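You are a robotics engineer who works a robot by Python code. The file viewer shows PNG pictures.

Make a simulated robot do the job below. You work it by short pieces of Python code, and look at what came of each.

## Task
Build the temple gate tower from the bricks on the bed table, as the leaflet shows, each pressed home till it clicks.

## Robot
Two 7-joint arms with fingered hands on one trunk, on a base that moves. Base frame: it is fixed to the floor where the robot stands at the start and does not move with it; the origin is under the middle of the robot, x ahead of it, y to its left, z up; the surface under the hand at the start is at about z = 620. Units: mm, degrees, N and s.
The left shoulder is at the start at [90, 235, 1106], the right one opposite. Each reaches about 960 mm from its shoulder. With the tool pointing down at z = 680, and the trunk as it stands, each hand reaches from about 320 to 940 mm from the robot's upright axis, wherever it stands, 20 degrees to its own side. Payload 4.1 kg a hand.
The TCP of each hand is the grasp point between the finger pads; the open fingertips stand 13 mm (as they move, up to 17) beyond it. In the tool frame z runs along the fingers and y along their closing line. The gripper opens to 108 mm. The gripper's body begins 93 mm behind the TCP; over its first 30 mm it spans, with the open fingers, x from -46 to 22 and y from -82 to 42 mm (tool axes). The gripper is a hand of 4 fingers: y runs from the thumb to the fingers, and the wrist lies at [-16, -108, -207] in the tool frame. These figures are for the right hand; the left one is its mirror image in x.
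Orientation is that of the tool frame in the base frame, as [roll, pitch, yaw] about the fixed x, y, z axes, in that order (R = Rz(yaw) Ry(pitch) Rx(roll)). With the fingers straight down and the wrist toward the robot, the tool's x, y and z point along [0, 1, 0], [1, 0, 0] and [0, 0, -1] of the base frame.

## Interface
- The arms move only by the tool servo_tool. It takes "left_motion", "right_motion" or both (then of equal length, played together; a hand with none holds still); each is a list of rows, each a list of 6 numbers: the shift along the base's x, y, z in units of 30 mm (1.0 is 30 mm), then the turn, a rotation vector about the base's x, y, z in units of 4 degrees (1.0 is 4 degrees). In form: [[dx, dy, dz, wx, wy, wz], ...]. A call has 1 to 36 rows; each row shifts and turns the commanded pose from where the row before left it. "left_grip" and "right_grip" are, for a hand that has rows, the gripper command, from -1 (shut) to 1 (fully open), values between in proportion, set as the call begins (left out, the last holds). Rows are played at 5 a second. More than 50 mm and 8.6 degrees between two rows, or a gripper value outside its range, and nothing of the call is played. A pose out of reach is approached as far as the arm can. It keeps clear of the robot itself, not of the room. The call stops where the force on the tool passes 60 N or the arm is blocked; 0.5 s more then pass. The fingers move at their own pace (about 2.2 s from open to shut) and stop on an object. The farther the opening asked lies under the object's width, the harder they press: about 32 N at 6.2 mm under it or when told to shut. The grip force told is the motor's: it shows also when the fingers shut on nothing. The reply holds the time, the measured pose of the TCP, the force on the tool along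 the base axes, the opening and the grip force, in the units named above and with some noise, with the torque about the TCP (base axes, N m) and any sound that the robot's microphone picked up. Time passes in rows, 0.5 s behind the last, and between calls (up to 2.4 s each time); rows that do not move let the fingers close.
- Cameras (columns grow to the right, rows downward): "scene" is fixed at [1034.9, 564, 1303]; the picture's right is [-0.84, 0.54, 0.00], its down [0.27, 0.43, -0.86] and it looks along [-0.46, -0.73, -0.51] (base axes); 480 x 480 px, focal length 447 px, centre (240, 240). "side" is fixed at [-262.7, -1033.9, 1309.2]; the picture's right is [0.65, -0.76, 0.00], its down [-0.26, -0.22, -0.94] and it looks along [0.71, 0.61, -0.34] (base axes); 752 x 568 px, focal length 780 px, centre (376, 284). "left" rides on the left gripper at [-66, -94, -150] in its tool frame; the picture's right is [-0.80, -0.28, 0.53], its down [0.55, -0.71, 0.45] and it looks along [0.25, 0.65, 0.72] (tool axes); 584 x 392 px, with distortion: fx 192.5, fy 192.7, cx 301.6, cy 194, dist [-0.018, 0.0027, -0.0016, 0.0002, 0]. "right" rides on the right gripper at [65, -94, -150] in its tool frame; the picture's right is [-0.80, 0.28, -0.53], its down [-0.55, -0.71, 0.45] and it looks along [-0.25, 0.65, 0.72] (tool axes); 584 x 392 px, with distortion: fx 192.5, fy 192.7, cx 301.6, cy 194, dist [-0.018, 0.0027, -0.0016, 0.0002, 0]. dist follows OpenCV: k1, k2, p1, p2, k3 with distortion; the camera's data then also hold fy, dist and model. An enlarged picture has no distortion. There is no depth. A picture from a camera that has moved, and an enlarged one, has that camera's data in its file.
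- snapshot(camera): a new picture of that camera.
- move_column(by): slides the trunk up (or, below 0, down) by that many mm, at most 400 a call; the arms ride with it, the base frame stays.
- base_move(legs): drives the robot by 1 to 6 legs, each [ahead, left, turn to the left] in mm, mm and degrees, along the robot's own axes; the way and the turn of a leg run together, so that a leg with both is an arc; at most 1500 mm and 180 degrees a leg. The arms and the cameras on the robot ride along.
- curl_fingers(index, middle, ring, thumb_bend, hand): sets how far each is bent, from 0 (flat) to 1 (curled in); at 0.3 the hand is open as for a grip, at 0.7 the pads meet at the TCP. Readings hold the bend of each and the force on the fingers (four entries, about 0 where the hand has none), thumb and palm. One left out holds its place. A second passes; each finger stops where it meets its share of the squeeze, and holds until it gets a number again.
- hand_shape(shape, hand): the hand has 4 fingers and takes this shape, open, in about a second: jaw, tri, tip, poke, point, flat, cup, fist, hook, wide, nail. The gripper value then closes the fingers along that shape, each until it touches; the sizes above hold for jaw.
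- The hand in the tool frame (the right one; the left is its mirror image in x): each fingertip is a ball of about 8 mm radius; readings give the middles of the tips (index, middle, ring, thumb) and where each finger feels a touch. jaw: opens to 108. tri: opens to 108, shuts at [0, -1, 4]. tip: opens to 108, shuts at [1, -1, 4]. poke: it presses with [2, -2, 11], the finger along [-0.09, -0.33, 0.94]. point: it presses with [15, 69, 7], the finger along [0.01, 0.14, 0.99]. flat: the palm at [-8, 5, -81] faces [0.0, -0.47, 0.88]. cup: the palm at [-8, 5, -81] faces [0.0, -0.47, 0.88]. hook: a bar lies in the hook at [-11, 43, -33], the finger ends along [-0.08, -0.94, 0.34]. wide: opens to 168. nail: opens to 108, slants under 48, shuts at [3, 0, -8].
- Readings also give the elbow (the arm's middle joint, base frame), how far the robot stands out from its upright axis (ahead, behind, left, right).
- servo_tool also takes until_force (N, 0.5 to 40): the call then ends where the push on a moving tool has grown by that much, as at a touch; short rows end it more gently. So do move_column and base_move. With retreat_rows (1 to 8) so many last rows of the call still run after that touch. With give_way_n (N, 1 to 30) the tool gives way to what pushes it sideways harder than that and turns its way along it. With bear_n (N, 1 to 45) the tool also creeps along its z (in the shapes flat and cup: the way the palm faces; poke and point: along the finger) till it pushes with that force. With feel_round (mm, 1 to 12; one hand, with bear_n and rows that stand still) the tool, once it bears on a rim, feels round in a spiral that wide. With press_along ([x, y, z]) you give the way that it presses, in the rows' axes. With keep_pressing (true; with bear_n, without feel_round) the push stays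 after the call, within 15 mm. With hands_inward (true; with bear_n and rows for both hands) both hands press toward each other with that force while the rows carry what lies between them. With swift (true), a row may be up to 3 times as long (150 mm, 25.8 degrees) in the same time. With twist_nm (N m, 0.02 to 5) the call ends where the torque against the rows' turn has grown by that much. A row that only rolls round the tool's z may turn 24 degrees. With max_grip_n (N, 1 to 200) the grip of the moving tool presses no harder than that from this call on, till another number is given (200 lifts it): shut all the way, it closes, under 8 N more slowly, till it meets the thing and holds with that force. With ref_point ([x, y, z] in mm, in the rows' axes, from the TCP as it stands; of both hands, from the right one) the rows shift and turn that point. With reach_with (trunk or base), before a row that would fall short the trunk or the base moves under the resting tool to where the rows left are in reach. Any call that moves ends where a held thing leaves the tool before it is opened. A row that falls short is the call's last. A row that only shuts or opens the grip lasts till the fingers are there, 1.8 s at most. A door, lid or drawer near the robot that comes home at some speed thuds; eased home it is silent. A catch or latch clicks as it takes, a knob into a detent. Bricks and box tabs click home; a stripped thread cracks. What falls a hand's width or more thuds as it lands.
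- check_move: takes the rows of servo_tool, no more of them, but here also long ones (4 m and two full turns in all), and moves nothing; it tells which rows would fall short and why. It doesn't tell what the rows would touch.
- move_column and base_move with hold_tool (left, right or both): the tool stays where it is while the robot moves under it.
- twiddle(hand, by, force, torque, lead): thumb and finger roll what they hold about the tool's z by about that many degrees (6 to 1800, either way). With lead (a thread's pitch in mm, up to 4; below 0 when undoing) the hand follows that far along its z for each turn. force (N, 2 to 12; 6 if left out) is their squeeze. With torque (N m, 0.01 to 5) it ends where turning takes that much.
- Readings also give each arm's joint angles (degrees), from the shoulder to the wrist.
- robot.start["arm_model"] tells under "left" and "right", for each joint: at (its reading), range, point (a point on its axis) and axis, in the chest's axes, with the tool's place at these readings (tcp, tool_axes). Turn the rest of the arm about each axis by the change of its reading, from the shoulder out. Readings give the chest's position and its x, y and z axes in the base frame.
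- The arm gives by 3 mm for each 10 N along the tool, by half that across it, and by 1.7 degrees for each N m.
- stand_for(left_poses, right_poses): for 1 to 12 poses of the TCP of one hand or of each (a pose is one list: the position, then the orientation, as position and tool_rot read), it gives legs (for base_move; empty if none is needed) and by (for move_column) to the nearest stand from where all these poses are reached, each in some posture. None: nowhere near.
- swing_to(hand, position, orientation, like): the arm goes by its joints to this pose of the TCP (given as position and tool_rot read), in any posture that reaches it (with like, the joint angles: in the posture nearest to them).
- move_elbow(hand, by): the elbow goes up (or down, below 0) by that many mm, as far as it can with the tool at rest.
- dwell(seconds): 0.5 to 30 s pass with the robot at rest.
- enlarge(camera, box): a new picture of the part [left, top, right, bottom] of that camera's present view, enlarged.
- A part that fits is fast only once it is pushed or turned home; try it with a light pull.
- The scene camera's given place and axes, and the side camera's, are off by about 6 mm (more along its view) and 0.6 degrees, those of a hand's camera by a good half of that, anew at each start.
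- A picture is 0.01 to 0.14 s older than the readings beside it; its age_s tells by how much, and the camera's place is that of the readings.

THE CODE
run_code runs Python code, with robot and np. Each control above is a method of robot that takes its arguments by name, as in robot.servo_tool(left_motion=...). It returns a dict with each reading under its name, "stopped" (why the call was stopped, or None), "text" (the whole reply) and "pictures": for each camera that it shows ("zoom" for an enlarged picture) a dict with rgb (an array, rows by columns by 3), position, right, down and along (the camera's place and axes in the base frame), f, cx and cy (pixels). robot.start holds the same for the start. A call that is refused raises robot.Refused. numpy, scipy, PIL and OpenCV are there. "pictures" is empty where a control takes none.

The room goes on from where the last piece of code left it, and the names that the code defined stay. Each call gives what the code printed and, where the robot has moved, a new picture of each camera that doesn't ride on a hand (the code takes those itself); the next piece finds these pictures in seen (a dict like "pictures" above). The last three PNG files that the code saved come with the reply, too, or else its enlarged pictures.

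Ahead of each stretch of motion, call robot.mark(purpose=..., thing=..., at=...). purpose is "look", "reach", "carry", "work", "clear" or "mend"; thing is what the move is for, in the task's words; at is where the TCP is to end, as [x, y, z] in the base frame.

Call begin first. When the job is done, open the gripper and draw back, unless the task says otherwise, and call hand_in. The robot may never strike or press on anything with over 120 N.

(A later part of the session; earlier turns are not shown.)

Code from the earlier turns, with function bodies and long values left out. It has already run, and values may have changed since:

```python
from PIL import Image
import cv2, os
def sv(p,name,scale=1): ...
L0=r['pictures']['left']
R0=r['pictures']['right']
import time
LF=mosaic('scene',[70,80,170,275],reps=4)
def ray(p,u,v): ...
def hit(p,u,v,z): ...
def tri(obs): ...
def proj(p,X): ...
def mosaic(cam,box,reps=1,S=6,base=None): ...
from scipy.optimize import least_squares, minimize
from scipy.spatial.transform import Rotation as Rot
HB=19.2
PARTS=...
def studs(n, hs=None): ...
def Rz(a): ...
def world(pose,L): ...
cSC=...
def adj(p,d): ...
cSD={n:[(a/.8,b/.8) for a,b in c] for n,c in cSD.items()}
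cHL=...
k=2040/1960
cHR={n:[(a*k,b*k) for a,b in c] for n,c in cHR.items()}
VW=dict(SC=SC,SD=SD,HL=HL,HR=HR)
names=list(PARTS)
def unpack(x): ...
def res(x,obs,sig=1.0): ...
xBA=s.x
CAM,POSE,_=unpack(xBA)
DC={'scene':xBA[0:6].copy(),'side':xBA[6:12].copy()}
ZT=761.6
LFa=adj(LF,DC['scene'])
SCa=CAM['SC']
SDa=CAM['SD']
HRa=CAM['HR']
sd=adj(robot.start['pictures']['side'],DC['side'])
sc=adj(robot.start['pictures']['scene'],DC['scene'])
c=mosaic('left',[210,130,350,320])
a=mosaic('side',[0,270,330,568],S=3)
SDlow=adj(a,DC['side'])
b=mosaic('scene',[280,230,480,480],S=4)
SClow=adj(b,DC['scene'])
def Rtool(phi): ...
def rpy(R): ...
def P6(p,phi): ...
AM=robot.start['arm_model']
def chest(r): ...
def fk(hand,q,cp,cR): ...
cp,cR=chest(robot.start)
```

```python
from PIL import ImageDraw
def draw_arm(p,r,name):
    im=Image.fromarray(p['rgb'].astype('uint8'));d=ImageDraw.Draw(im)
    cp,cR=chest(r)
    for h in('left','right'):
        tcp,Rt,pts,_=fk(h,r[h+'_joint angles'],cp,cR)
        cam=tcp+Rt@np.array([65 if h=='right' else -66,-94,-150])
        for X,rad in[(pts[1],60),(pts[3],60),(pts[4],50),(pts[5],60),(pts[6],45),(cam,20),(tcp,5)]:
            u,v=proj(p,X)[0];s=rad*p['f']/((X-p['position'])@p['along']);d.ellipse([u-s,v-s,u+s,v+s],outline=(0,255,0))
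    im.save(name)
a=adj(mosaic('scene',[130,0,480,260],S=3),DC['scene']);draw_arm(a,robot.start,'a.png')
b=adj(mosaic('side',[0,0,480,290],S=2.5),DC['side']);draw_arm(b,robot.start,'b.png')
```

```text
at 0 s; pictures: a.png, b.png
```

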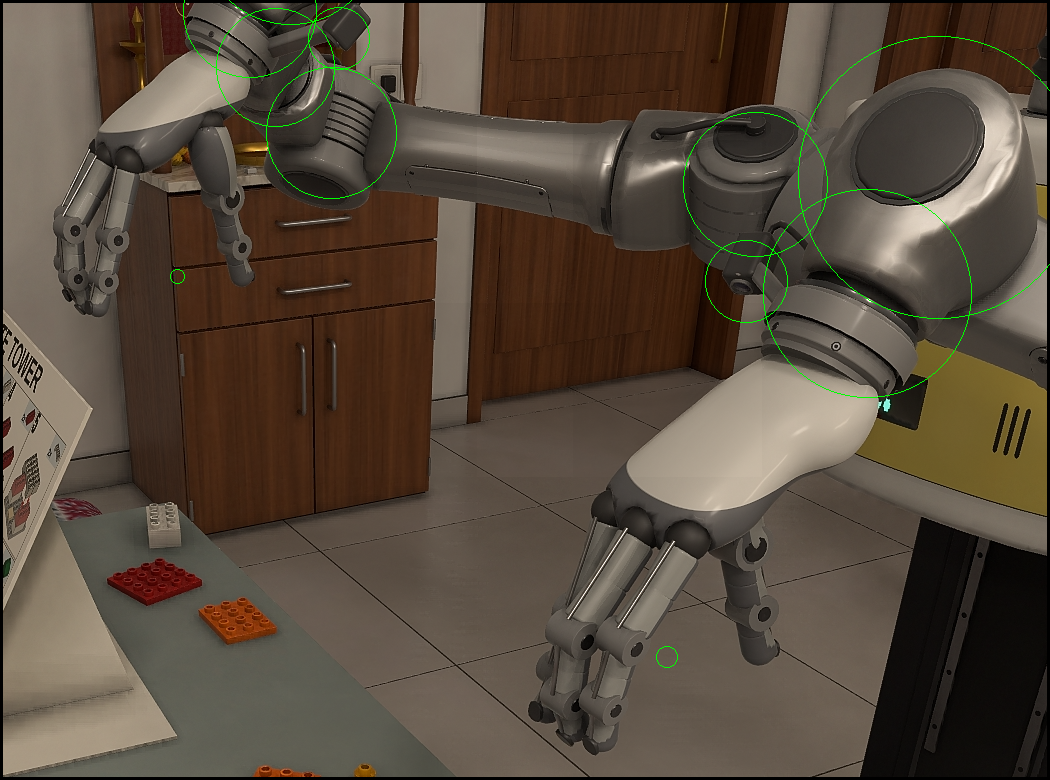

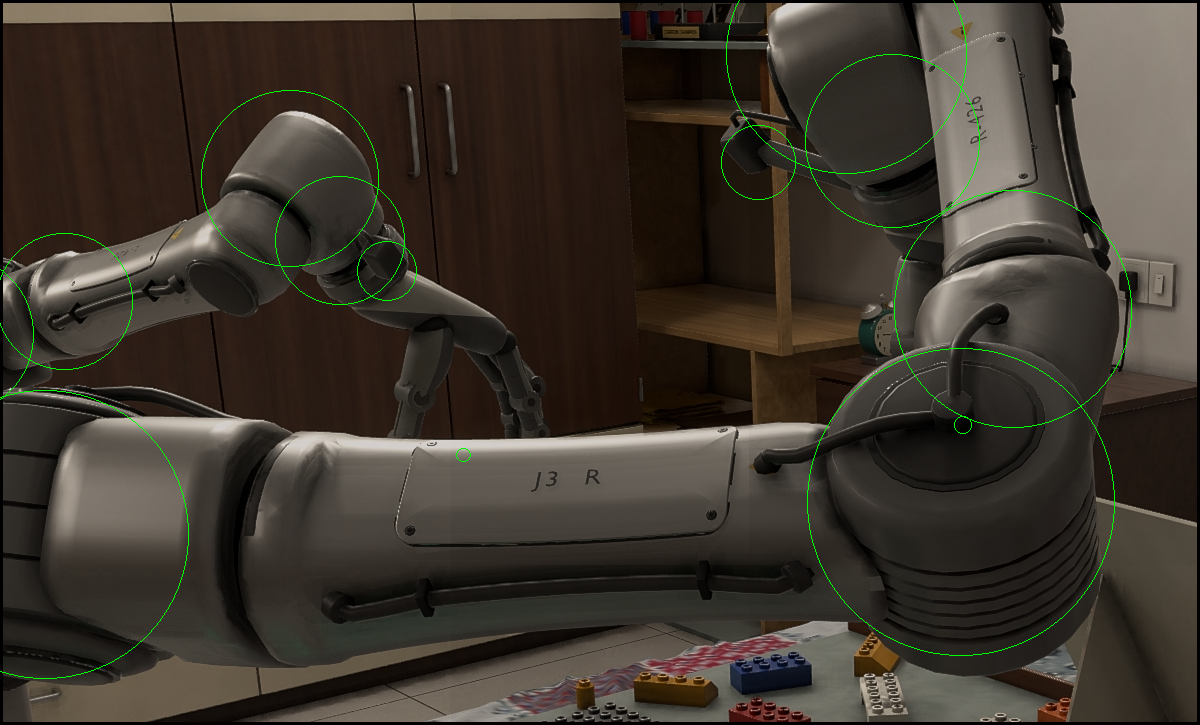

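```python
def rodr(a,th):
    K=np.array([[0,-a[2],a[1]],[a[2],0,-a[0]],[-a[1],a[0],0]]);return np.eye(3)+np.sin(th)*K+(1-np.cos(th))*K@K
AMn={h:dict(p=np.array(AM[h]['point']),a=np.array(AM[h]['axis'])/np.linalg.norm(AM[h]['axis'],axis=1)[:,None],at=np.array(AM[h]['at']),rg=np.array(AM[h]['range']),tcp=np.array(AM[h]['tcp']),Rt=np.array(AM[h]['tool_axes']).T) for h in AM}
def fk(hand,q,cp,cR):
    m=AMn[hand];R=cR.copy();t=cp.copy();pts=np.zeros((7,3));ax=np.zeros((7,3))
    for i in range(7):
        p=R@m['p'][i]+t;a=R@m['a'][i];pts[i]=p;ax[i]=a
        Ri=rodr(a,np.radians(q[i]-m['at'][i]));R=Ri@R;t=Ri@(t-p)+p
    return R@m['tcp']+t,R@m['Rt'],pts,ax
HANDS=np.array([[-16,-55,-136,42],[-14,-30,-108,32],[-12,0,-95,30],[-12,25,-80,28],[-30,25,-75,20],[65,-94,-150,22],[35,-80,-150,18],[0,-40,-60,18],[0,-40,-30,12],[-10,45,-45,22],[-10,35,-15,18]],float)
def spheres(hand,tcp,Rt,pts,ax):
    s=1 if hand=='left' else -1
    mot=pts[5]+s*62*ax[5]
    S=[(pts[1]+(pts[3]-pts[1])*f,52) for f in np.linspace(0,1,8)]+[(pts[3]+k*25*ax[3],55) for k in(-1,1)]
    S+=[((pts[3]+pts[4])/2,50)]+[(pts[4]+(mot-pts[4])*f,43) for f in np.linspace(0,1,8)]+[(pts[5],53),(pts[6],45),(mot+s*12*ax[5],40)]
    Hh=HANDS.copy();Hh[:,0]*=-s
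    C=np.vstack([np.array([c for c,_ in S]),Hh[:,:3]@Rt.T+tcp]);return C,np.r_[[r for _,r in S],Hh[:,3]]
LB0=np.array([847,-261,762.]);LB1=np.array([777,-679,762.]);LT0=np.array([701,-235,1027.]);LT1=np.array([631,-650,1027.])
lu=(LB1-LB0);LU=np.linalg.norm(lu);lu/=LU;lv=LT0-LB0;lv-=lu*(lv@lu);LV=np.linalg.norm(lv);lv/=LV;ln=np.cross(lu,lv)
FT0=np.array([662,-228,762.])
RIB=np.array([hit(SDa,1258/.8,578/.8,ZT+3),hit(SDa,1835/.8,857/.8,ZT+3)])
ribpts=np.vstack([[r+(LB0+lu*((r-LB0)@lu)+lv*LV*.82-r)*f for f in np.linspace(0,1,12)] for r in RIB])
def dleaf(C):
    d=C-LB0;a=d@lu;b=d@lv;c=d@ln
    D=np.sqrt((a-np.clip(a,0,LU))**2+(b-np.clip(b,0,LV))**2+c*c)-2
    return np.minimum(D,np.linalg.norm(C[:,None]-ribpts[None],axis=2).min(1)-2)
def clear(hand,q,cp,cR):
    C,r=spheres(hand,*fk(hand,q,cp,cR));d=dleaf(C)-r;d2=(C[:,2]-r-ZT-25)[:22]
    return min(d.min(),d2.min())
def ik(hand,p,R,q,cp,cR,it=60,null=None):
    q=np.array(q,float);rg=AMn[hand]['rg']
    for k in range(it):
        tcp,Rt,pts,ax=fk(hand,q,cp,cR)
        E=R@Rt.T;w=np.array([E[2,1]-E[1,2],E[0,2]-E[2,0],E[1,0]-E[0,1]])/2
        if np.trace(E)<1: w=Rot.from_matrix(E).as_rotvec()
        e=np.r_[(p-tcp)/200,w];n=np.linalg.norm(e)
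        if n<2e-3: break
        J=np.vstack([np.cross(ax,tcp-pts).T/200,ax.T])
        dq=J.T@np.linalg.solve(J@J.T+np.eye(6)*1e-3,e*min(1,.4/n))
        q=np.clip(q+np.degrees(dq),rg[:,0]+2,rg[:,1]-2)
    return q,n<5e-3
def manifold(hand,p,R,q,cp,cR,step=6,n=25):
    out=[];q,ok=ik(hand,p,R,q,cp,cR)
    if not ok: return out
    out=[q]
    for sg in(1,-1):
        qq=q.copy();prev=None
        for k in range(n):
            tcp,Rt,pts,ax=fk(hand,qq,cp,cR);J=np.vstack([np.cross(ax,tcp-pts).T/200,ax.T]);nv=np.linalg.svd(J)[2][-1]
            if prev is None: nv=nv*sg
            elif nv@prev<0: nv=-nv
            prev=nv;q2,ok=ik(hand,p,R,qq+nv*step*1.5,cp,cR,it=8)
            rg=AMn[hand]['rg']
            if not ok or (q2<rg[:,0]+2.1).any() or (q2>rg[:,1]-2.1).any(): break
            qq=q2;out=out+[qq] if sg>0 else [qq]+out
    return out
def stance(bx,by,th,dz): return np.array([bx,by,1093+dz])+Rz(th)@np.array([7,0,0]),Rz(th)
def margin(hand,q):
    rg=AMn[hand]['rg'];return np.minimum(q-rg[:,0],rg[:,1]-q).min()
def best(hand,p,phi,st,q0=None):
    cp,cR=stance(*st);R=Rtool(phi);p=np.array(p,float)
    M=manifold(hand,p,R,AMn[hand]['at'] if q0 is None else q0,cp,cR)
    if not M: return None
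    sc=[min(clear(hand,q,cp,cR),margin(hand,q)*4) for q in M];i=int(np.argmax(sc));return sc[i],M[i],clear(hand,M[i],cp,cR),margin(hand,M[i])
def bx_for(by,th,gap=25):
    oc=np.array([[289,130,0],[130,289,0],[-130,289,0],[-289,130,0],[-289,-130,0],[-130,-289,0],[130,-289,0],[289,-130,0]])@Rz(th).T
    return 405+.13*by-gap-(oc[:,0]-.13*oc[:,1]).max()
print(RIB)
t=time.time()
for th in(-7,15,38,60):
  for by in(-50,-200,-350):
    for dz in(0,150):
        st=(bx_for(by,th),by,th,dz);o=[]
        for p,phi in[((895,-416,775),16),((895,-416,775),106),((878,-554,775),40),((878,-554,775),10),((841,-629,775),40),((841,-629,775),10),((661,114,780),-5),((661,114,820),85)]:
            b=best('right',p,phi,st);o.append('  --' if b is None else '%4d'%b[0])
        print(np.round(st),' '.join(o))
print(time.time()-t)
```

```text
[[ 659.39 -312.07  764.6 ]
 [ 616.42 -561.75  764.6 ]]
[ 81. -50.  -7.   0.]   --   --   --   --   --   --   99   --
[ 81. -50.  -7. 150.]   --   --   --   --   --   --   69   --
[  62. -200.   -7.    0.]   --   --   --   --   --   --   --   --
[  62. -200.   -7.  150.]   --   --   --   --   --   --   --   --
[  42. -350.   -7.    0.]   --   --   --   --   --   --   --   --
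[  42. -350.   -7.  150.]   --   --   --   --   --   --   --   --
[ 54. -50.  15.   0.]   --   --   --   --   --   --  111   --
[ 54. -50.  15. 150.]   --   --   --   --   --   --  111   --
[  35. -200.   15.    0.]   --   --   --   --   --   --  111   --
[  35. -200.   15.  150.]   --   --   --   --   --   --   76   --
[  15. -350.   15.    0.]   20   --   --   25   --    7   --   --
[  15. -350.   15.  150.]   --   --   --   --   --   --   --   --
[ 74. -50.  38.   0.]   --   --   --   --   --   --  111   --
[ 74. -50.  38. 150.]   --   --   --   --   --   --  111   --
[  54. -200.   38.    0.]   17   --   --   --   --   --  111   --
[  54. -200.   38.  150.]   --   --   --   --   --    7  111   --
[  35. -350.   38.    0.]   20   --   --   28   --    7  111   --
[  35. -350.   38.  150.]   21   --   --   28   --    7   64   --
[ 54. -50.  60.   0.]   20   --   --   --   --   --   75   --
[ 54. -50.  60. 150.]   --   --   --   --   --   --   99   --
[  35. -200.   60.    0.]   --   --   28   28    7    7  111   --
[  35. -200.   60.  150.]   20   --   28   28   --    7  111   --
[  15. -350.   60.    0.]   20   --   28   28   --   --  111   --
[  15. -350.   60.  150.]   20   --   --   28   --    7  111   --
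5.215885639190674
at 0 s; pictures: none, as the robot has not moved
```

```python
HANDS=np.array([[-16,-55,-136,42],[-14,-30,-108,32],[-12,0,-95,30],[-12,25,-80,28],[-30,25,-75,20],[65,-94,-150,22],[35,-80,-150,18]],float)
rng=np.random.default_rng(0)
def allsol(hand,p,phi,st,n=8):
    cp,cR=stance(*st);R=Rtool(phi);p=np.array(p,float);rg=AMn[hand]['rg'];out=[]
    w=p+R@np.array([16 if hand=='left' else -16,-108,-207]);sh=cp+cR@AMn[hand]['p'][1]
    if np.linalg.norm(w-sh)>760: return out
    for k in range(n):
        q0=AMn[hand]['at'].copy()
        if k: q0=np.r_[q0[:4]+rng.normal(0,25,4),rng.uniform(-160,160),rng.choice([-70,70]),rng.uniform(-160,160)]
        q,ok=ik(hand,p,R,np.clip(q0,rg[:,0]+3,rg[:,1]-3),cp,cR,it=40)
        if ok and all(min(np.abs(np.array(M)-q).max(1))>12 for M in out): out.append(manifold(hand,p,R,q,cp,cR))
    return out
def best(hand,p,phi,st,sign=None):
    cp,cR=stance(*st);Q=[q for M in allsol(hand,p,phi,st) for q in M if sign is None or q[5]*sign>0]
    if not Q: return None
    sc=[min(clear(hand,q,cp,cR),margin(hand,q)*4) for q in Q];i=int(np.argmax(sc));return sc[i],Q[i],clear(hand,Q[i],cp,cR),margin(hand,Q[i])
t=time.time()
for th in(20,38,60,83):
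  for by in(-50,-150,-250,-350):
    for dz in(0,120):
        st=(bx_for(by,th),by,th,dz);o=[]
        for p,phi in[((895,-416,775),16),((895,-416,775),106),((878,-554,775),30),((841,-629,775),30),((661,114,780),-5),((661,114,820),85)]:
            b=best('right',p,phi,st);o.append('   --' if b is None else '%4d'%b[0]+('+' if b[1][5]>0 else '-'))
        print(np.round(st),' '.join(o))
print(time.time()-t)
```

```text
[ 54. -50.  20.   0.]   17-    --    6-   -7-  111+  108-
[ 54. -50.  20. 120.]   20-    --  -16-    --  111-  111-
[  41. -150.   20.    0.]   20-    --   25-    4-  111+  121-
[  41. -150.   20.  120.]   18+    --   25-    4-  111-  116-
[  28. -250.   20.    0.]   18+    --   25-    4+  111-  135-
[  28. -250.   20.  120.]   20+    --   25-    4-   84-  139-
[  15. -350.   20.    0.]   20+    --   25-    4+    --    --
[  15. -350.   20.  120.]   20+    --   25-    4-    --    --
[ 74. -50.  38.   0.]   20-    --   14-   -2-  111+   72-
[ 74. -50.  38. 120.]   20-    --   25-    --  111+   85-
[  61. -150.   38.    0.]  -15-    6-   25-    4+  111+   83-
[  61. -150.   38.  120.]   20+    --   25-    4+  111+   84-
[  48. -250.   38.    0.]   20+   17+   25-    4-  111+   93-
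[  48. -250.   38.  120.]   20-    --   25-    4-  111-   90-
[  35. -350.   38.    0.]   20+   21+   25+    4+  111+  111-
[  35. -350.   38.  120.]   20+    --   25+    4+  111-  119-
[ 54. -50.  60.   0.]   20-    --  -16-    --   75+   89+
[ 54. -50.  60. 120.]   20-    --    --    --  104+  101+
[  41. -150.   60.    0.]   20-    --   -3+    4-  111+   73-
[  41. -150.   60.  120.]   20-    --   25-  -25+  111+   72+
[  28. -250.   60.    0.]   20+   17+   25-    4-  111+   78-
[  28. -250.   60.  120.]   20+    --   25-    4-  111+   89-
[  15. -350.   60.    0.]   20-   30+   25-    4-  111+   88-
[  15. -350.   60.  120.]   20-    --   25-    4+  111-   92-
[ 81. -50.  83.   0.]   20-    --    --    --   30+    --
[ 81. -50.  83. 120.]  -31-    --    --    --   65+   94+
[  68. -150.   83.    0.]   20-    --  -15+    --   77+   87-
[  68. -150.   83.  120.]   20-    --    --    --  107+    --
[  55. -250.   83.    0.]   20-    --   25-  -23+  111+   97+
[  55. -250.   83.  120.]   20-    --   -2+    4-  111+  110-
[  42. -350.   83.    0.]   20-   47+   25-    4-  111+   62-
[  42. -350.   83.  120.]  -29-   35+  -27-    4-  111+  119-
27.50445795059204
at 0 s; pictures: none, as the robot has not moved
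```

```python
def tab(hand,tasks,sts,sign=None):
    print(' '*26,' '.join('%7s'%t[0] for t in tasks))
    for st in sts:
        o=[]
        for nm,p,phi in tasks:
            b=best(hand,p,phi,st,sign);o.append('     --' if b is None else '%6d'%b[0]+('+' if b[1][5]>0 else '-'))
        print('%-26s'%str(np.round(st)),' '.join(o))
def pp(n,z=777): return (POSE[n][0],POSE[n][1],z)
TL=[('tile',pp('tile'),-40),('whA',pp('whA'),-7),('redA',pp('redA'),-92),('redB',pp('redB'),-59),('archA47',pp('archA'),47),('arch-133',pp('archA'),-133),('orA',pp('orA'),42),('yelA',pp('yelA'),-64),('yelB',pp('yelB'),30),('grA',pp('grA'),45),('grB',pp('grB'),-92),('orBr',pp('orBr'),-10),('pl-5',(661,114,800),-5),('pl-95',(661,114,800),-95),('pl85',(661,114,820),85)]
sts=[(bx_for(by,th),by,th,dz) for th in(-7,-25) for by in(0,-100,-200) for dz in(0,100)]
tab('left',TL,sts,-1)
TR=[('whB65',pp('whB'),65),('whB-25',pp('whB'),-25),('orB',pp('orB'),85),('redP',pp('redP'),9),('orA',pp('orA'),42),('grA',pp('grA'),45),('archA',pp('archA'),47),('pl-5',(661,114,800),-5),('pl85',(661,114,820),85)]
tab('right',TR,sts,1)
```

```text
tile     whA    redA    redB archA47 arch-133     orA    yelA    yelB     grA     grB    orBr    pl-5   pl-95    pl85
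[88.  0. -7.  0.]              30-     44-    108-     39-    108-      --     56-    108-    108-     76-     77-     36-     41-    120-      --
[ 88.   0.  -7. 100.]          69-     44-    108-     39-    108-      --      --    108-    108-     82-     77-     36-     80-    131-      --
[  75. -100.   -7.    0.]      26-     44-    108-     39-    108-      --     61-    108-    108-     85-     77-     36-     47-    131-    -34-
[  75. -100.   -7.  100.]      68-     44-    108-     39-    108-      --      9-    108-    108-     87-     77-     36-     83-    131-      8-
[  62. -200.   -7.    0.]      40-     44-    108-     39-    108-      --     70-    108-    108-     89-     77-     36-     68-    131-     43-
[  62. -200.   -7.  100.]      88-     44-    108-     39-    108-      --     75-    108-    108-     89-     77-     36-    107-    131-     46-
[ 63.   0. -25.   0.]           --     44-    108-     39-    108-    108-     31-    108-    108-     55-     77-     36-     13-     92-    -35-
[ 63.   0. -25. 100.]          47-     44-    108-     39-    108-      --     38-    108-    108-     65-     77-     36-     55-    117-      --
[  50. -100.  -25.    0.]       --     44-    108-     39-    108-     99-     40-    108-    108-     72-     77-     36-     27-    118-      2-
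[  50. -100.  -25.  100.]      58-     44-    108-     39-    108-      --      --    108-    108-     82-     77-     36-     70-    131-     23-
[  37. -200.  -25.    0.]      75-     44-    108-     39-    108-     35-     33-    108-    108-     64-     77-     36-     87-    131-     50-
[  37. -200.  -25.  100.]      93-     44-    108-     39-    108-      --     71-    108-    108-     89-     77-     36-    107-    131-     69-
                             whB65  whB-25     orB    redP     orA     grA   archA    pl-5    pl85
[88.  0. -7.  0.]              85+    104+     76+      --     71+     20+      --    130+     96+
[ 88.   0.  -7. 100.]          85+    104+     76+     57+     61+     70+     33+    114+    103+
[  75. -100.   -7.    0.]      85+     83+     76+     57+     74+     19+     19+     71+     92+
[  75. -100.   -7.  100.]      85+     75+     76+     57+     69+     28+      --     51+     91+
[  62. -200.   -7.    0.]      85+     47+     76+     57+     64+     28+      --      --     33+
[  62. -200.   -7.  100.]      85+     46+     76+     57+     74+     26+      --      --      --
[ 63.   0. -25.   0.]          85+    104+     76+     42+     74+     70+      --     45+     65+
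[ 63.   0. -25. 100.]          85+    104+     76+     54+     74+     66+      --     24+     37+
[  50. -100.  -25.    0.]      85+    104+     76+     57+     68+     56+      --      --      --
[  50. -100.  -25.  100.]      85+     91+     76+     57+     56+     35+      --      --      --
[  37. -200.  -25.    0.]      85+    104+     76+     57+     62+      --      --      --      --
[  37. -200.  -25.  100.]      85+     78+     76+     57+     41+      --      --      --      --
at 0 s; pictures: none, as the robot has not moved
```

```python
RO=4.8;RI=3.0;LIP=5.0
def seg(a,b,n1,n2,step=1.5):
    a=np.array(a,float);b=np.array(b,float);L=np.linalg.norm(b-a);n=max(2,int(L/step));f=(np.arange(n)+.5)/n
    P=a+(b-a)*f[:,None];return P,np.tile((b-a)/L,(n,1)),np.tile(n1,(n,1)),np.tile(n2,(n,1))
def circ(c,r,n=16,side=False):
    t=np.arange(n)*2*np.pi/n;d=np.stack([np.cos(t),np.sin(t),0*t],1);T=np.stack([-np.sin(t),np.cos(t),0*t],1)
    N=d if side else np.tile([0,0,1.],(n,1));return np.array(c)+r*d,T,N,N
def model(n,bottom=True):
    nu,nv,h,t=PARTS[n];a=nu*8-.1;b=nv*8-.1;E=[];U=[0,0,1.]
    X=lambda s:[s,0,0.];Y=lambda s:[0,s,0.]
    if t in'bt':
        for s in(-1,1):
            E+=[seg([-a,s*b,h],[a,s*b,h],U,Y(s)),seg([s*a,-b,h],[s*a,b,h],U,X(s))]
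            if bottom:
                E+=[seg([s*a,-b,0],[s*a,b,0],X(s),X(s))]
                if 'arch' in n: E+=[seg([q*(a-15),s*b,0],[q*a,s*b,0],Y(s),Y(s)) for q in(-1,1)]
                else: E+=[seg([-a,s*b,0],[a,s*b,0],Y(s),Y(s))]
            for q in(-1,1): E+=[seg([s*a,q*b,0],[s*a,q*b,h],X(s),Y(q))]
    if t=='s':
        sn=np.array([0,-(h-LIP),b]);sn/=np.linalg.norm(sn)
        E+=[seg([-a,b,h],[a,b,h],U,Y(1)),seg([-a,0,h],[a,0,h],U,sn),seg([-a,-b,LIP],[a,-b,LIP],sn,Y(-1))]
        for s in(-1,1):
            E+=[seg([s*a,0,h],[s*a,b,h],U,X(s)),seg([s*a,0,h],[s*a,-b,LIP],sn,X(s)),seg([s*a,b,0],[s*a,b,h],X(s),Y(1)),seg([s*a,-b,0],[s*a,-b,LIP],X(s),Y(-1))]
            if bottom: E+=[seg([s*a,-b,0],[s*a,b,0],X(s),X(s)),seg([-a,s*b,0],[a,s*b,0],Y(s),Y(s))]
    if t=='r':
        E+=[circ([0,0,h],7.9,32)]
        if bottom: E+=[circ([0,0,0],7.9,32,True)]
    if t!='t':
        for c in studs(n): E+=[circ(c,RO),circ(c,RI,12)]
    return [np.vstack([e[i] for e in E]).astype(float) for i in range(4)]
def T4(pose):
    T=np.eye(4);T[:3,:3]=Rz(pose[3]);T[:3,3]=pose[:3];return T
def pose_of(T):
    return np.r_[T[:3,3],np.degrees(np.arctan2(T[1,0],T[0,0]))]
def prep(p):
    if 'G' not in p:
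        I=np.sqrt(p['rgb'].astype('float32')/255)*100
        I=cv2.GaussianBlur(I,(0,0),1.0)
        p['G']=(cv2.Sobel(I,cv2.CV_32F,1,0)/8,cv2.Sobel(I,cv2.CV_32F,0,1)/8)
        p['ok']=cv2.erode((p['rgb'].sum(2)>0).astype('uint8'),np.ones((9,9),'uint8'))
    return p
def gsamp(p,uv,nn):
    sh=uv.shape[:-1];u=uv[...,0].astype('float32').reshape(sh[0],-1);v=uv[...,1].astype('float32').reshape(sh[0],-1)
    gx=cv2.remap(p['G'][0],u,v,cv2.INTER_CUBIC);gy=cv2.remap(p['G'][1],u,v,cv2.INTER_CUBIC);ok=cv2.remap(p['ok'],u,v,cv2.INTER_NEAREST)
    nx=nn[:,0][:,None,None];ny=nn[:,1][:,None,None]
    gn=np.linalg.norm(gx*nx+gy*ny,axis=-1);gt=np.linalg.norm(-gx*ny+gy*nx,axis=-1)
    return (np.maximum(gn-.7*gt,0)*ok).reshape(sh)
def occl(p,W,occ):
    # occ: list of ('box',T,half) or ('sph',c,r)
    vis=np.ones(len(W),bool);D=p['position']-W;L=np.linalg.norm(D,axis=1);D=D/L[:,None]
    for o in occ:
        if o[0]=='box':
            T,lo,hi=o[1:];P=(W-T[:3,3])@T[:3,:3];d=D@T[:3,:3];d=np.where(abs(d)<1e-9,1e-9,d)
            t1=(lo-P)/d;t2=(hi-P)/d;tn=np.minimum(t1,t2).max(1);tf=np.maximum(t1,t2).min(1)
            vis&=~((tn<tf)&(tf>.3))
        else:
            c=o[1]-W;t=(c*D).sum(1);vis&=~((t>-o[2]*.5)&(t<L)&(np.linalg.norm(c-t[:,None]*D,axis=1)<o[2]))
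    return vis
def boxocc(n,T,grow=0):
    nu,nv,h,t=PARTS[n];return ('box',T,np.array([-nu*8,-nv*8,0])-grow,np.array([nu*8,nv*8,h])+grow)
def visible(p,n,T,occ=(),M=None):
    P,Tg,N1,N2=model(n) if M is None else M
    c=(p['position']-T[:3,3])@T[:3,:3]
    if PARTS[n][3]=='r' and M is None:
        e=np.array([-c[1],c[0],0]);e/=np.linalg.norm(e);cc=c/np.linalg.norm(c)
        for s in(-1,1):
            q=seg(s*7.9*e,s*7.9*e+[0,0,HB],cc,cc,1.);P,Tg,N1,N2=[np.vstack([a,b]) for a,b in zip((P,Tg,N1,N2),q)]
    d=c-P;d/=np.linalg.norm(d,axis=1)[:,None];m=((d*N1).sum(1)>.05)|((d*N2).sum(1)>.05)
    P=P[m];Tg=Tg[m];W=P@T[:3,:3].T+T[:3,3];m=occl(p,W,occ);uv=proj(p,W);h,w=p['rgb'].shape[:2]
    m&=(uv[:,0]>4)&(uv[:,0]<w-5)&(uv[:,1]>4)&(uv[:,1]<h-5)&((W-p['position'])@p['along']>10)
    return P[m],Tg[m]
def uvn(p,P,Tg,T):
    W=P@T[:3,:3].T+T[:3,3];uv=proj(p,W);t=proj(p,W+.1*Tg@T[:3,:3].T)-uv;t/=np.linalg.norm(t,axis=1)[:,None]
    return W,uv,np.stack([-t[:,1],t[:,0]],1)
def pxmm(p,X): return p['f']/((X-p['position'])@p['along'])
def coarse(p,sets,rng_mm):
    prep(p);uv=[];nn=[]
    for P,Tg,T in sets:
        if len(P): W,a,b=uvn(p,P,Tg,T);uv.append(a);nn.append(b);s=pxmm(p,T[:3,3])
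    if not uv: return np.zeros(2)
    uv=np.vstack(uv);nn=np.vstack(nn);R=int(rng_mm*s);g=np.arange(-R,R+1,1. if R<20 else 1.5);sh=np.stack(np.meshgrid(g,g),-1).reshape(-1,2)
    if len(uv)>900: i=np.linspace(0,len(uv)-1,900).astype(int);uv=uv[i];nn=nn[i]
    sc=np.minimum(gsamp(p,uv[:,None]+sh[None],nn),3.).sum(0);return sh[np.argmax(sc)]
def match(p,P,Tg,T,R,shift=(0,0)):
    prep(p);W,uv,nn=uvn(p,P,Tg,T);uv=uv+shift;o=np.arange(-R,R+.01,.25)
    g=gsamp(p,uv[:,None]+o[None,:,None]*nn[:,None],nn)
    pk=np.zeros_like(g,bool);pk[:,1:-1]=(g[:,1:-1]>=g[:,2:])&(g[:,1:-1]>g[:,:-2])
    s=np.where(pk,np.minimum(g,6)*np.exp(-.5*(o/(R*.7))**2),0);i=s.argmax(1);gm=g[np.arange(len(g)),i];m=(s.max(1)>0)&(gm>.35)
    return P[m],(uv+o[i][:,None]*nn)[m],nn[m],np.sqrt(np.minimum(gm[m],2.)/2)
def dT(T,d,c=None):
    Q=T.copy();R=Rot.from_rotvec(np.radians(d[3:6])).as_matrix();c=T[:3,3] if c is None else c
    Q[:3,:3]=R@T[:3,:3];Q[:3,3]=R@(T[:3,3]-c)+c+d[:3];return Q
def fit(items,views,sig=(3,3,3,3,3,3),occ=(),rng_mm=3,verbose=False):
    # items: list of (name,T) that move as one rigid body; returns the change as a function and the new T's
    sig=np.array(sig,float);c=items[0][1][:3,3].copy();d=np.zeros(6)
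    sets=[[visible(p,n,T,list(occ)+[boxocc(m,U,-.15) for m,U in items if m!=n and PARTS[m][3]!='r']) for n,T in items] for p in views]
    for it,Rm in enumerate([1.0,.8,.6,.5]):
        Ms=[]
        for p,S in zip(views,sets):
            cur=[(P,Tg,dT(T,d,c)) for (P,Tg),(n,T) in zip(S,items) if len(P)>3]
            if not cur: continue
            sh=coarse(p,cur,rng_mm) if it==0 else np.zeros(2)
            s=pxmm(p,c)
            for (P,Tg),(n,T) in zip(S,items):
                if len(P)>3:
                    Pm,uv,nn,w=match(p,P,Tg,dT(T,d,c),max(2,Rm*s),sh)
                    if len(Pm): Ms.append((p,Pm@T[:3,:3].T+T[:3,3],uv,nn,w/s))
        def f(x):
            R=Rot.from_rotvec(np.radians(x[3:6])).as_matrix()
            return np.concatenate([((proj(p,(W-c)@R.T+c+x[:3])-uv)*nn).sum(1)*w/.15 for p,W,uv,nn,w in Ms])
        def g(x):
            r=f(x);return np.r_[np.sign(r)*np.sqrt(np.log1p(r*r)) if it else r/np.sqrt(np.sqrt(1+r*r/4)),x/sig*3]
        d=least_squares(g,d,x_scale=sig).x
    r=f(d)*.15
    info=dict(n=len(r),med=float(np.median(abs(r))),inl=float((abs(r)<.2).sum()/max(1,sum(len(P) for S in sets for P,_ in S))))
    return [dT(T,d,c) for n,T in items],d,info
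def overlay(p,items,occ=(),crop=None,scale=1.5,gain=1.4):
    im=np.clip(p['rgb']*gain,0,255).astype('uint8');x0=y0=0
    if crop is not None:
        u,v=proj(p,crop[0])[0];s=crop[1]*pxmm(p,crop[0]);x0,y0=int(u-s),int(v-s);im=np.array(Image.fromarray(im).crop((x0,y0,int(u+s),int(v+s))));scale=crop[2]/im.shape[0] if len(crop)>2 else scale
    im=cv2.resize(im,None,fx=scale,fy=scale,interpolation=cv2.INTER_CUBIC)
    for n,T in items:
        P,Tg=visible(p,n,T,list(occ)+[boxocc(m,U,-.15) for m,U in items if m!=n and PARTS[m][3]!='r'])
        if len(P)==0: continue
        for u,v in (proj(p,P@T[:3,:3].T+T[:3,3])-[x0,y0]+.5)*scale-.5: cv2.circle(im,(int(round(u)),int(round(v))),1,(0,255,255),-1)
    return im
def side_by(ims,name):
    h=max(i.shape[0] for i in ims);Image.fromarray(np.hstack([np.pad(i,((0,h-i.shape[0]),(0,4),(0,0))) for i in ims])).save(name)
t=time.time()
for n in ['base','redA','yelA','tile','r1']:
    for vs in(['SC'],['HL'],['SD'],['SC','HL','SD','HR']):
        Ts,d,info=fit([(n,T4(POSE[n]))],[CAM[v] for v in vs],sig=(3,3,3,3,3,3) if len(vs)>1 else (3,3,.01,.01,.01,3));print(n,vs,d,info)
print(time.time()-t)
side_by([overlay(CAM[v],[(n,T4(POSE[n])) for n in['yelA','r1','base']],crop=(np.array([740,165,770.]),55,750)) for v in['SC','HL']],'a.png')
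```

```text
base ['SC'] [-0.09 -0.04  0.   -0.    0.   -0.13] {'n': 1724, 'med': 0.14531709577975516, 'inl': 0.6177777777777778}
base ['HL'] [ 0.27 -0.06 -0.    0.   -0.   -0.11] {'n': 1660, 'med': 0.16430134113577557, 'inl': 0.5949221004039238}
base ['SD'] [ 1.08  1.67  0.    0.   -0.   -0.07] {'n': 1518, 'med': 0.23964242189925228, 'inl': 0.3811111111111111}
base ['SC', 'HL', 'SD', 'HR'] [ 0.09  0.14  0.36 -0.1   0.04 -0.12] {'n': 6079, 'med': 0.18658045344532373, 'inl': 0.4567199880400658}
redA ['SC'] [-0.16 -0.26 -0.    0.    0.   -0.19] {'n': 437, 'med': 0.14746222491095393, 'inl': 0.6124721603563474}
redA ['HL'] [ 0.38 -0.05 -0.    0.   -0.   -0.05] {'n': 444, 'med': 0.191215726422952, 'inl': 0.5300668151447662}
redA ['SD'] [ 1.37  1.35  0.   -0.   -0.   -0.36] {'n': 411, 'med': 0.27124291642407183, 'inl': 0.32293986636971045}
redA ['SC', 'HL', 'SD', 'HR'] [ 0.16  0.05  0.38 -0.04 -0.23 -0.23] {'n': 1702, 'med': 0.1831520075701621, 'inl': 0.5144766146993318}
yelA ['SC'] [-0.05 -0.32 -0.    0.    0.   -0.31] {'n': 315, 'med': 0.11698071218295529, 'inl': 0.6975476839237057}
yelA ['HL'] [ 0.52 -0.2  -0.    0.   -0.   -0.32] {'n': 325, 'med': 0.19112803548405502, 'inl': 0.4920212765957447}
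yelA ['SD'] [ 1.63  1.83  0.    0.   -0.    0.07] {'n': 313, 'med': 0.18668818650664987, 'inl': 0.50625}
yelA ['SC', 'HL', 'SD', 'HR'] [ 0.63  0.33  0.75  0.62 -1.42 -0.24] {'n': 1342, 'med': 0.19314506136566978, 'inl': 0.5059068797776234}
tile ['SC'] [ 0.47  0.59 -0.    0.   -0.   -0.09] {'n': 112, 'med': 0.0817590315463948, 'inl': 0.8584070796460177}
tile ['HL'] [ 0.12  0.09 -0.    0.    0.    0.06] {'n': 98, 'med': 0.08686003897713185, 'inl': 0.7964601769911505}
tile ['SD'] [ 0.43  0.55 -0.   -0.    0.    0.21] {'n': 113, 'med': 0.0947173076795101, 'inl': 0.7787610619469026}
tile ['SC', 'HL', 'SD', 'HR'] [ 0.04  0.07 -0.05 -0.76  0.43  0.06] {'n': 460, 'med': 0.14678693213997193, 'inl': 0.6184486373165619}
r1 ['SC'] [ 0.03  0.32 -0.   -0.    0.    0.18] {'n': 99, 'med': 0.1312659811840513, 'inl': 0.5929203539823009}
r1 ['HL'] [ 0.82  0.58 -0.   -0.   -0.   -0.01] {'n': 108, 'med': 0.19815183102732328, 'inl': 0.48672566371681414}
r1 ['SD'] [ 1.51  1.47  0.   -0.   -0.   -0.01] {'n': 89, 'med': 0.22790497872456744, 'inl': 0.2982456140350877}
r1 ['SC', 'HL', 'SD', 'HR'] [ 0.27  0.7   0.33  0.42  0.23 -5.36] {'n': 357, 'med': 0.19490693303989862, 'inl': 0.4475}
7.856127738952637
at 0 s; pictures: a.png
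```

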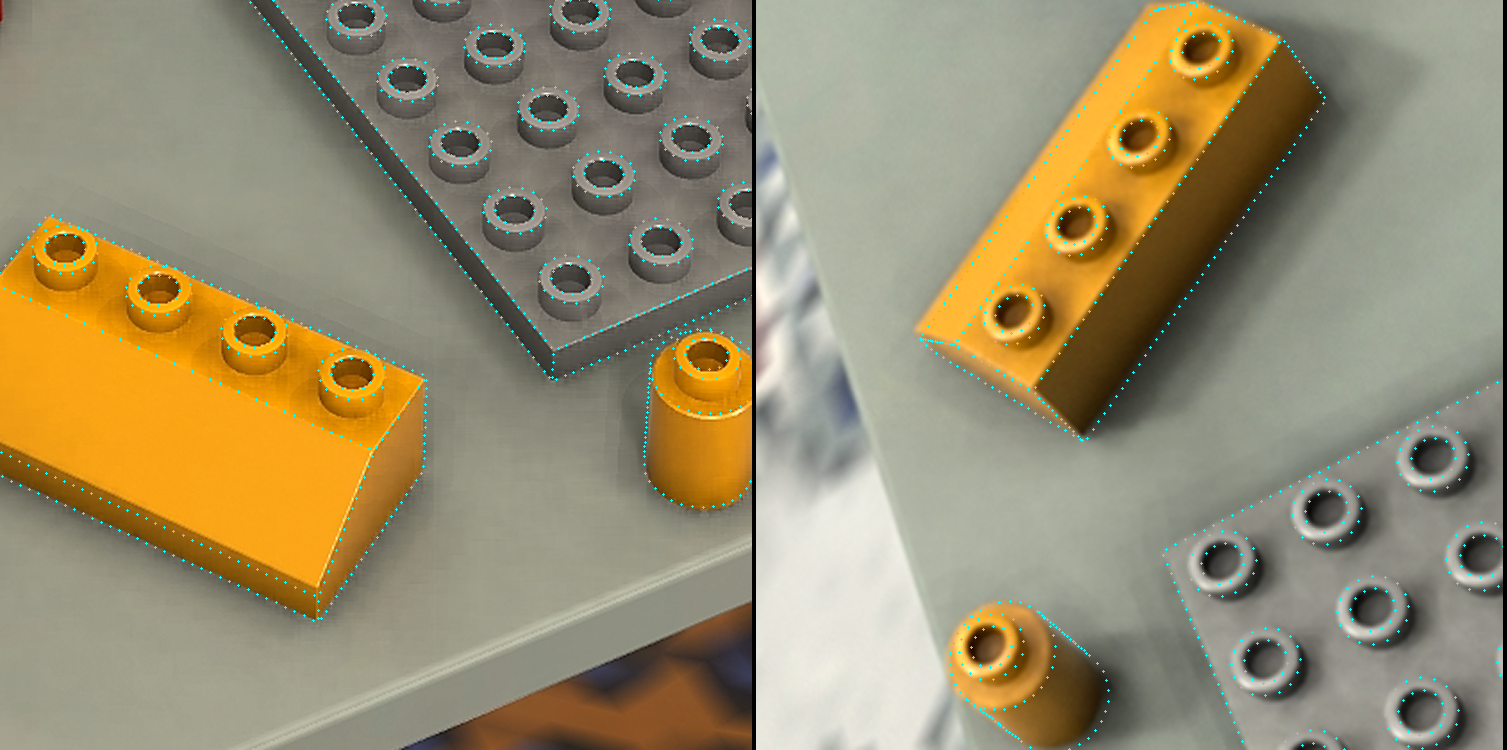

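```python
SH=dict(RO=4.7,RI=2.85,HS=4.0,HB=19.2,HP=6.4,LIP=6.4,GAP=.1)
def model(n,bottom=True,S=None):
    S=SH if S is None else S
    nu,nv,h0,t=PARTS[n];h=S['HB'] if h0>10 else S['HP'];a=nu*8-S['GAP'];b=nv*8-S['GAP'];E=[];U=[0,0,1.];LIP=S['LIP']
    X=lambda s:[s,0,0.];Y=lambda s:[0,s,0.]
    if t in'bt':
        for s in(-1,1):
            E+=[seg([-a,s*b,h],[a,s*b,h],U,Y(s)),seg([s*a,-b,h],[s*a,b,h],U,X(s))]
            if bottom:
                E+=[seg([s*a,-b,0],[s*a,b,0],X(s),X(s))]
                if 'arch' in n: E+=[seg([q*(a-14.7),s*b,0],[q*a,s*b,0],Y(s),Y(s)) for q in(-1,1)]
                else: E+=[seg([-a,s*b,0],[a,s*b,0],Y(s),Y(s))]
            for q in(-1,1): E+=[seg([s*a,q*b,0],[s*a,q*b,h],X(s),Y(q))]
    if t=='s':
        sn=np.array([0,-(h-LIP),b]);sn/=np.linalg.norm(sn)
        E+=[seg([-a,b,h],[a,b,h],U,Y(1)),seg([-a,0,h],[a,0,h],U,sn),seg([-a,-b,LIP],[a,-b,LIP],sn,Y(-1))]
        for s in(-1,1):
            E+=[seg([s*a,0,h],[s*a,b,h],U,X(s)),seg([s*a,0,h],[s*a,-b,LIP],sn,X(s)),seg([s*a,b,0],[s*a,b,h],X(s),Y(1)),seg([s*a,-b,0],[s*a,-b,LIP],X(s),Y(-1))]
            if bottom: E+=[seg([s*a,-b,0],[s*a,b,0],X(s),X(s)),seg([-a,s*b,0],[a,s*b,0],Y(s),Y(s))]
    if t=='r':
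        E+=[circ([0,0,h],a,32)]
        if bottom: E+=[circ([0,0,0],a,32,True)]
    if t!='t':
        for c in studs(n):
            c=[c[0],c[1],h+S['HS']];E+=[circ(c,S['RO']),circ(c,S['RI'],12)]
    return [np.vstack([e[i] for e in E]).astype(float) for i in range(4)]
seenby=dict(SC=list(cSC),SD=list(cSD)+['grA'],HL=list(cHL),HR=list(cHR))
from scipy.spatial import cKDTree
keys=list(SH)
for it in range(4):
    rows=[];rhs=[];N=24+1+len(keys)+3*len(names)
    for vi,vn in enumerate(VW):
        p=CAM[vn]
        for n in seenby[vn]:
            T=T4(POSE[n]);M=model(n);P,Tg=visible(p,n,T,[boxocc(m,T4(POSE[m])) for m in names if m!=n],M=M)
            if len(P)<5: continue
            s=pxmm(p,T[:3,3]);sh=coarse(p,[(P,Tg,T)],1.5) if it==0 else np.zeros(2)
            Pm,uv,nn,w=match(p,P,Tg,T,max(2,.7*s),sh);idx=cKDTree(M[0]).query(Pm)[1]
            f=lambda pp_,TT,PP:((proj(pp_,PP@TT[:3,:3].T+TT[:3,3])-uv)*nn).sum(1)
            r0=f(p,T,Pm);J=np.zeros((len(r0),N));e=1e-3
            for j in range(6): J[:,6*vi+j]=(f(adj(p,np.eye(6)[j]*e),T,Pm)-r0)/e
            J[:,24]=(f(p,dT(T,np.eye(6)[2]*e),Pm)-r0)/e
            for j,kk in enumerate(keys):
                M2=model(n,S={**SH,kk:SH[kk]+e})
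                if len(M2[0])==len(M[0]): J[:,25+j]=(f(p,T,Pm+M2[0][idx]-M[0][idx])-r0)/e
            for j,ax in enumerate([0,1,5]): J[:,25+len(keys)+3*names.index(n)+j]=(f(p,dT(T,np.eye(6)[ax]*e),Pm)-r0)/e
            ww=w/3/np.sqrt(1+(r0/(1.0 if it else 3))**2);rows.append(J*ww[:,None]);rhs.append(-r0*ww)
    sg=np.r_[np.repeat([5,.4,5,.4,2.5,.25,2.5,.25],3),10,np.ones(len(keys)),np.ones(3*len(names))*3];pri=np.r_[-xBA[:24],np.zeros(N-24)]
    A=np.vstack(rows+[np.diag(1/sg)]);b=np.concatenate(rhs+[pri/sg]);dx=np.linalg.lstsq(A,b,rcond=None)[0]
    xBA[:24]+=dx[:24];CAM={vn:adj(VW[vn],xBA[6*i:6*i+6]) for i,vn in enumerate(VW)}
    for j,kk in enumerate(keys): SH[kk]+=dx[25+j]
    for i,n in enumerate(names): POSE[n]=POSE[n]+np.r_[dx[25+len(keys)+3*i:][:2],dx[24],0 if PARTS[n][3]=='r' else dx[25+len(keys)+3*i+2]]
    print({k_:round(v,2) for k_,v in SH.items()},POSE['base'],np.std(np.concatenate(rhs))*3)
print(xBA[:24].reshape(4,6))
for n in names: print(n,POSE[n])
side_by([overlay(CAM[v],[(n,T4(POSE[n])) for n in['yelA','r1','base']],crop=(np.array([740,165,770.]),55,620)) for v in['SC','HL','SD']],'a.png')
```

```text
{'RO': np.float64(4.6), 'RI': np.float64(2.85), 'HS': np.float64(4.15), 'HB': np.float64(18.81), 'HP': np.float64(6.03), 'LIP': np.float64(6.59), 'GAP': np.float64(0.24)} [660.77 113.97 761.96  84.91] 0.8979923112021715
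{'RO': np.float64(4.59), 'RI': np.float64(2.85), 'HS': np.float64(4.19), 'HB': np.float64(18.75), 'HP': np.float64(6.0), 'LIP': np.float64(6.63), 'GAP': np.float64(0.26)} [660.66 113.89 762.02  84.91] 0.38695033458509315
{'RO': np.float64(4.59), 'RI': np.float64(2.85), 'HS': np.float64(4.21), 'HB': np.float64(18.74), 'HP': np.float64(5.99), 'LIP': np.float64(6.65), 'GAP': np.float64(0.27)} [660.59 113.85 762.02  84.91] 0.38024311810950445
{'RO': np.float64(4.59), 'RI': np.float64(2.85), 'HS': np.float64(4.22), 'HB': np.float64(18.73), 'HP': np.float64(5.99), 'LIP': np.float64(6.65), 'GAP': np.float64(0.27)} [660.53 113.83 762.02  84.91] 0.3788418722022173
[[ 0.27  0.75  0.16  0.47 -0.61 -0.45]
 [ 1.99  0.21 -1.04  0.41  0.08  0.03]
 [ 0.46 -1.22  0.26 -0.06  0.11  0.05]
 [-0.33  1.25 -0.04 -0.4  -0.24  0.06]]
base [660.53 113.83 762.02  84.91]
tile [566.99  21.05 762.02 139.73]
whA [ 838.43 -125.4   762.02  173.02]
whB [ 490.82 -583.73  762.02   65.4 ]
redA [756.24  30.38 762.02  87.84]
redB [ 822.06 -185.3   762.02   30.75]
archA [847.24  -9.57 762.02  47.41]
archB [ 894.89 -415.09  762.02  106.07]
r1 [706.02 198.27 762.02   0.  ]
r2 [583.78 -87.51 762.02  -0.  ]
r3 [ 878.68 -554.06  762.02    0.  ]
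r4 [ 841.61 -628.28  762.02    0.  ]
orA [ 641.11 -113.42  762.02   41.86]
orB [ 527.58 -369.76  762.02   84.24]
yelA [768.11 155.05 762.02 116.38]
yelB [942.38  82.28 762.02  30.11]
blue [845.17 119.8  762.02 154.81]
redP [ 551.87 -483.08  762.02    9.21]
grA [700.35 -38.2  762.02  44.53]
grB [ 714.6  -134.83  762.02  268.72]
orBr [ 912.14 -160.6   762.02   80.  ]
at 0 s; pictures: a.png
```

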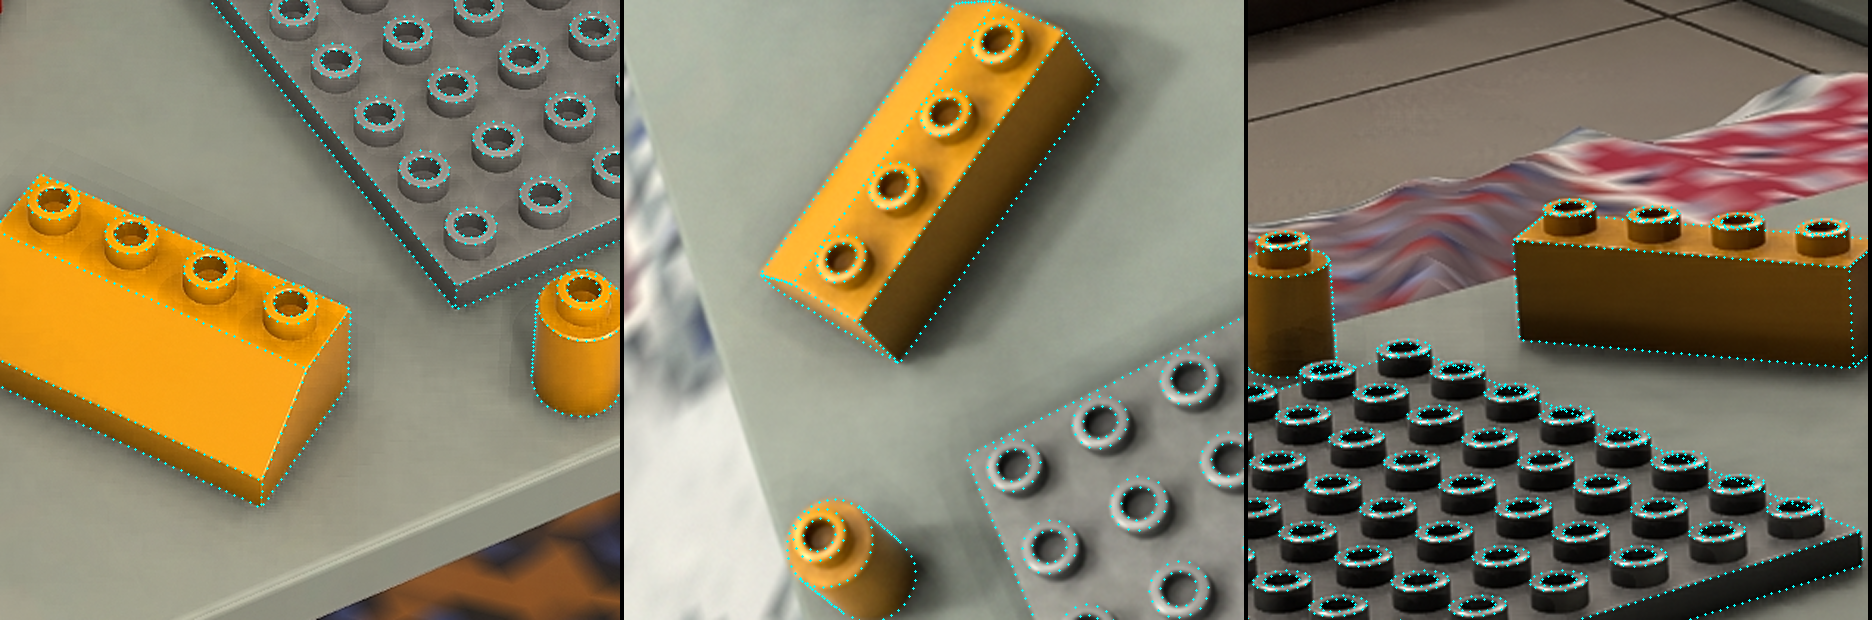

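```python
DC={'scene':xBA[0:6].copy(),'side':xBA[6:12].copy()}
def Rof(r,h): return Rot.from_euler('xyz',r[h+'_tool_rot'],degrees=True).as_matrix()
for h,i in(('left',12),('right',18)):
    R=Rof(robot.start,h);DC[h]=np.r_[R.T@xBA[i:i+3],R.T@xBA[i+3:i+6]]
ZV=762.0;ZT=761.7
S=dict(robot.start);LOG=[]
def upd(r,show=None):
    global S
    S={**S,**{k:v for k,v in r.items() if k not in('pictures',)}};LOG.append({k:v for k,v in r.items() if k!='pictures'})
    if show=='all': print(r['text'])
    elif show:
        h=show;extra=[l for l in r['text'].split('\n') if not l.startswith(('left_','right_','t:','trunk','robot x','stands','chest'))]
        print('t',r['t'],h,'p',r[h+'_position'],'rot',r[h+'_tool_rot'],'F',r[h+'_ft_force'],'gap',r[h+'_finger_gap'],'gf',r[h+'_grip_force'],'| stop:',r['stopped'],'|',' '.join(extra))
    return r
def hp(h): return np.array(S[h+'_position'],float),Rof(S,h)
def phi_of(R): return np.degrees(np.arctan2(R[1,1],R[0,1]))
def tips(h):
    p,R=hp(h);return np.array(S[h+'_fingertips'])@R.T+p
robot.mark(purpose='reach',thing='bricks on the bed table',at=[690,30,1075])
upd(robot.move_column(by=80),'left')
r=upd(robot.base_move(legs=[[76,-72,-7]]),'all')
```

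```text
t 1.6 left p [597.2, 180.2, 1073.3] rot [-179.9, -0.2, 90.0] F [0.5, 0.5, 0.0] gap 107.9 gf 0.1 | stop: None | 
t: 3.4
left_position: [685.9, 30.9, 1074.5]
left_tool_rot: [-180.0, 0.0, 83.2]
left_ft_force: [-0.5, -0.1, 0.0]
left_moment: [0.01, 0.01, -0.02]
left_finger_gap: 107.9
left_grip_force: 0.0
left_shape: jaw
left_bend: [0.3, 0.3, 0.3, 0.3]
left_finger forces: [0.0, 0.0, 0.0, 0.1, 0.0, 0.1]
left_fingertips: [[-8.9, 61.2, 4.1], [9.6, 61.9, 3.6], [27.8, 62.0, -0.4], [7.7, -60.2, 1.5]]
left_joint angles: [66.2, 60.1, -46.9, 131.7, 58.9, -97.5, 77.0]
left_elbow: [498.8, 370.8, 1162.2]
right_position: [627.7, -455.2, 1159.9]
right_tool_rot: [-179.9, 0.1, 83.2]
right_ft_force: [0.4, 0.5, 0.7]
right_moment: [-0.02, 0.0, 0.03]
right_finger_gap: 107.5
right_grip_force: 0.1
right_shape: jaw
right_bend: [0.3, 0.3, 0.3, 0.3]
right_finger forces: [0.0, 0.1, 0.1, 0.0, 0.1, 0.0]
right_fingertips: [[8.4, 60.6, 4.6], [-9.9, 61.8, 4.1], [-28.3, 61.4, -0.1], [-7.6, -60.8, 2.3]]
right_joint angles: [64.0, 73.1, -24.8, 103.0, -106.5, 94.9, -142.7]
right_elbow: [304.2, -663.8, 1206.4]
trunk travel left (down, up): [-681.0, 259.0]
robot x, y, heading: [69.8, -76.6, -6.8]
stands out: [680.0, 289.0, 573.0, 635.0]
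chest position: [74.6, -76.6, 1174.5]
chest axes: [[0.9927, -0.1204, -0.0035], [0.1204, 0.9927, 0.0], [0.0035, -0.0004, 1.0]]
at 3 s; pictures: scene, side
```

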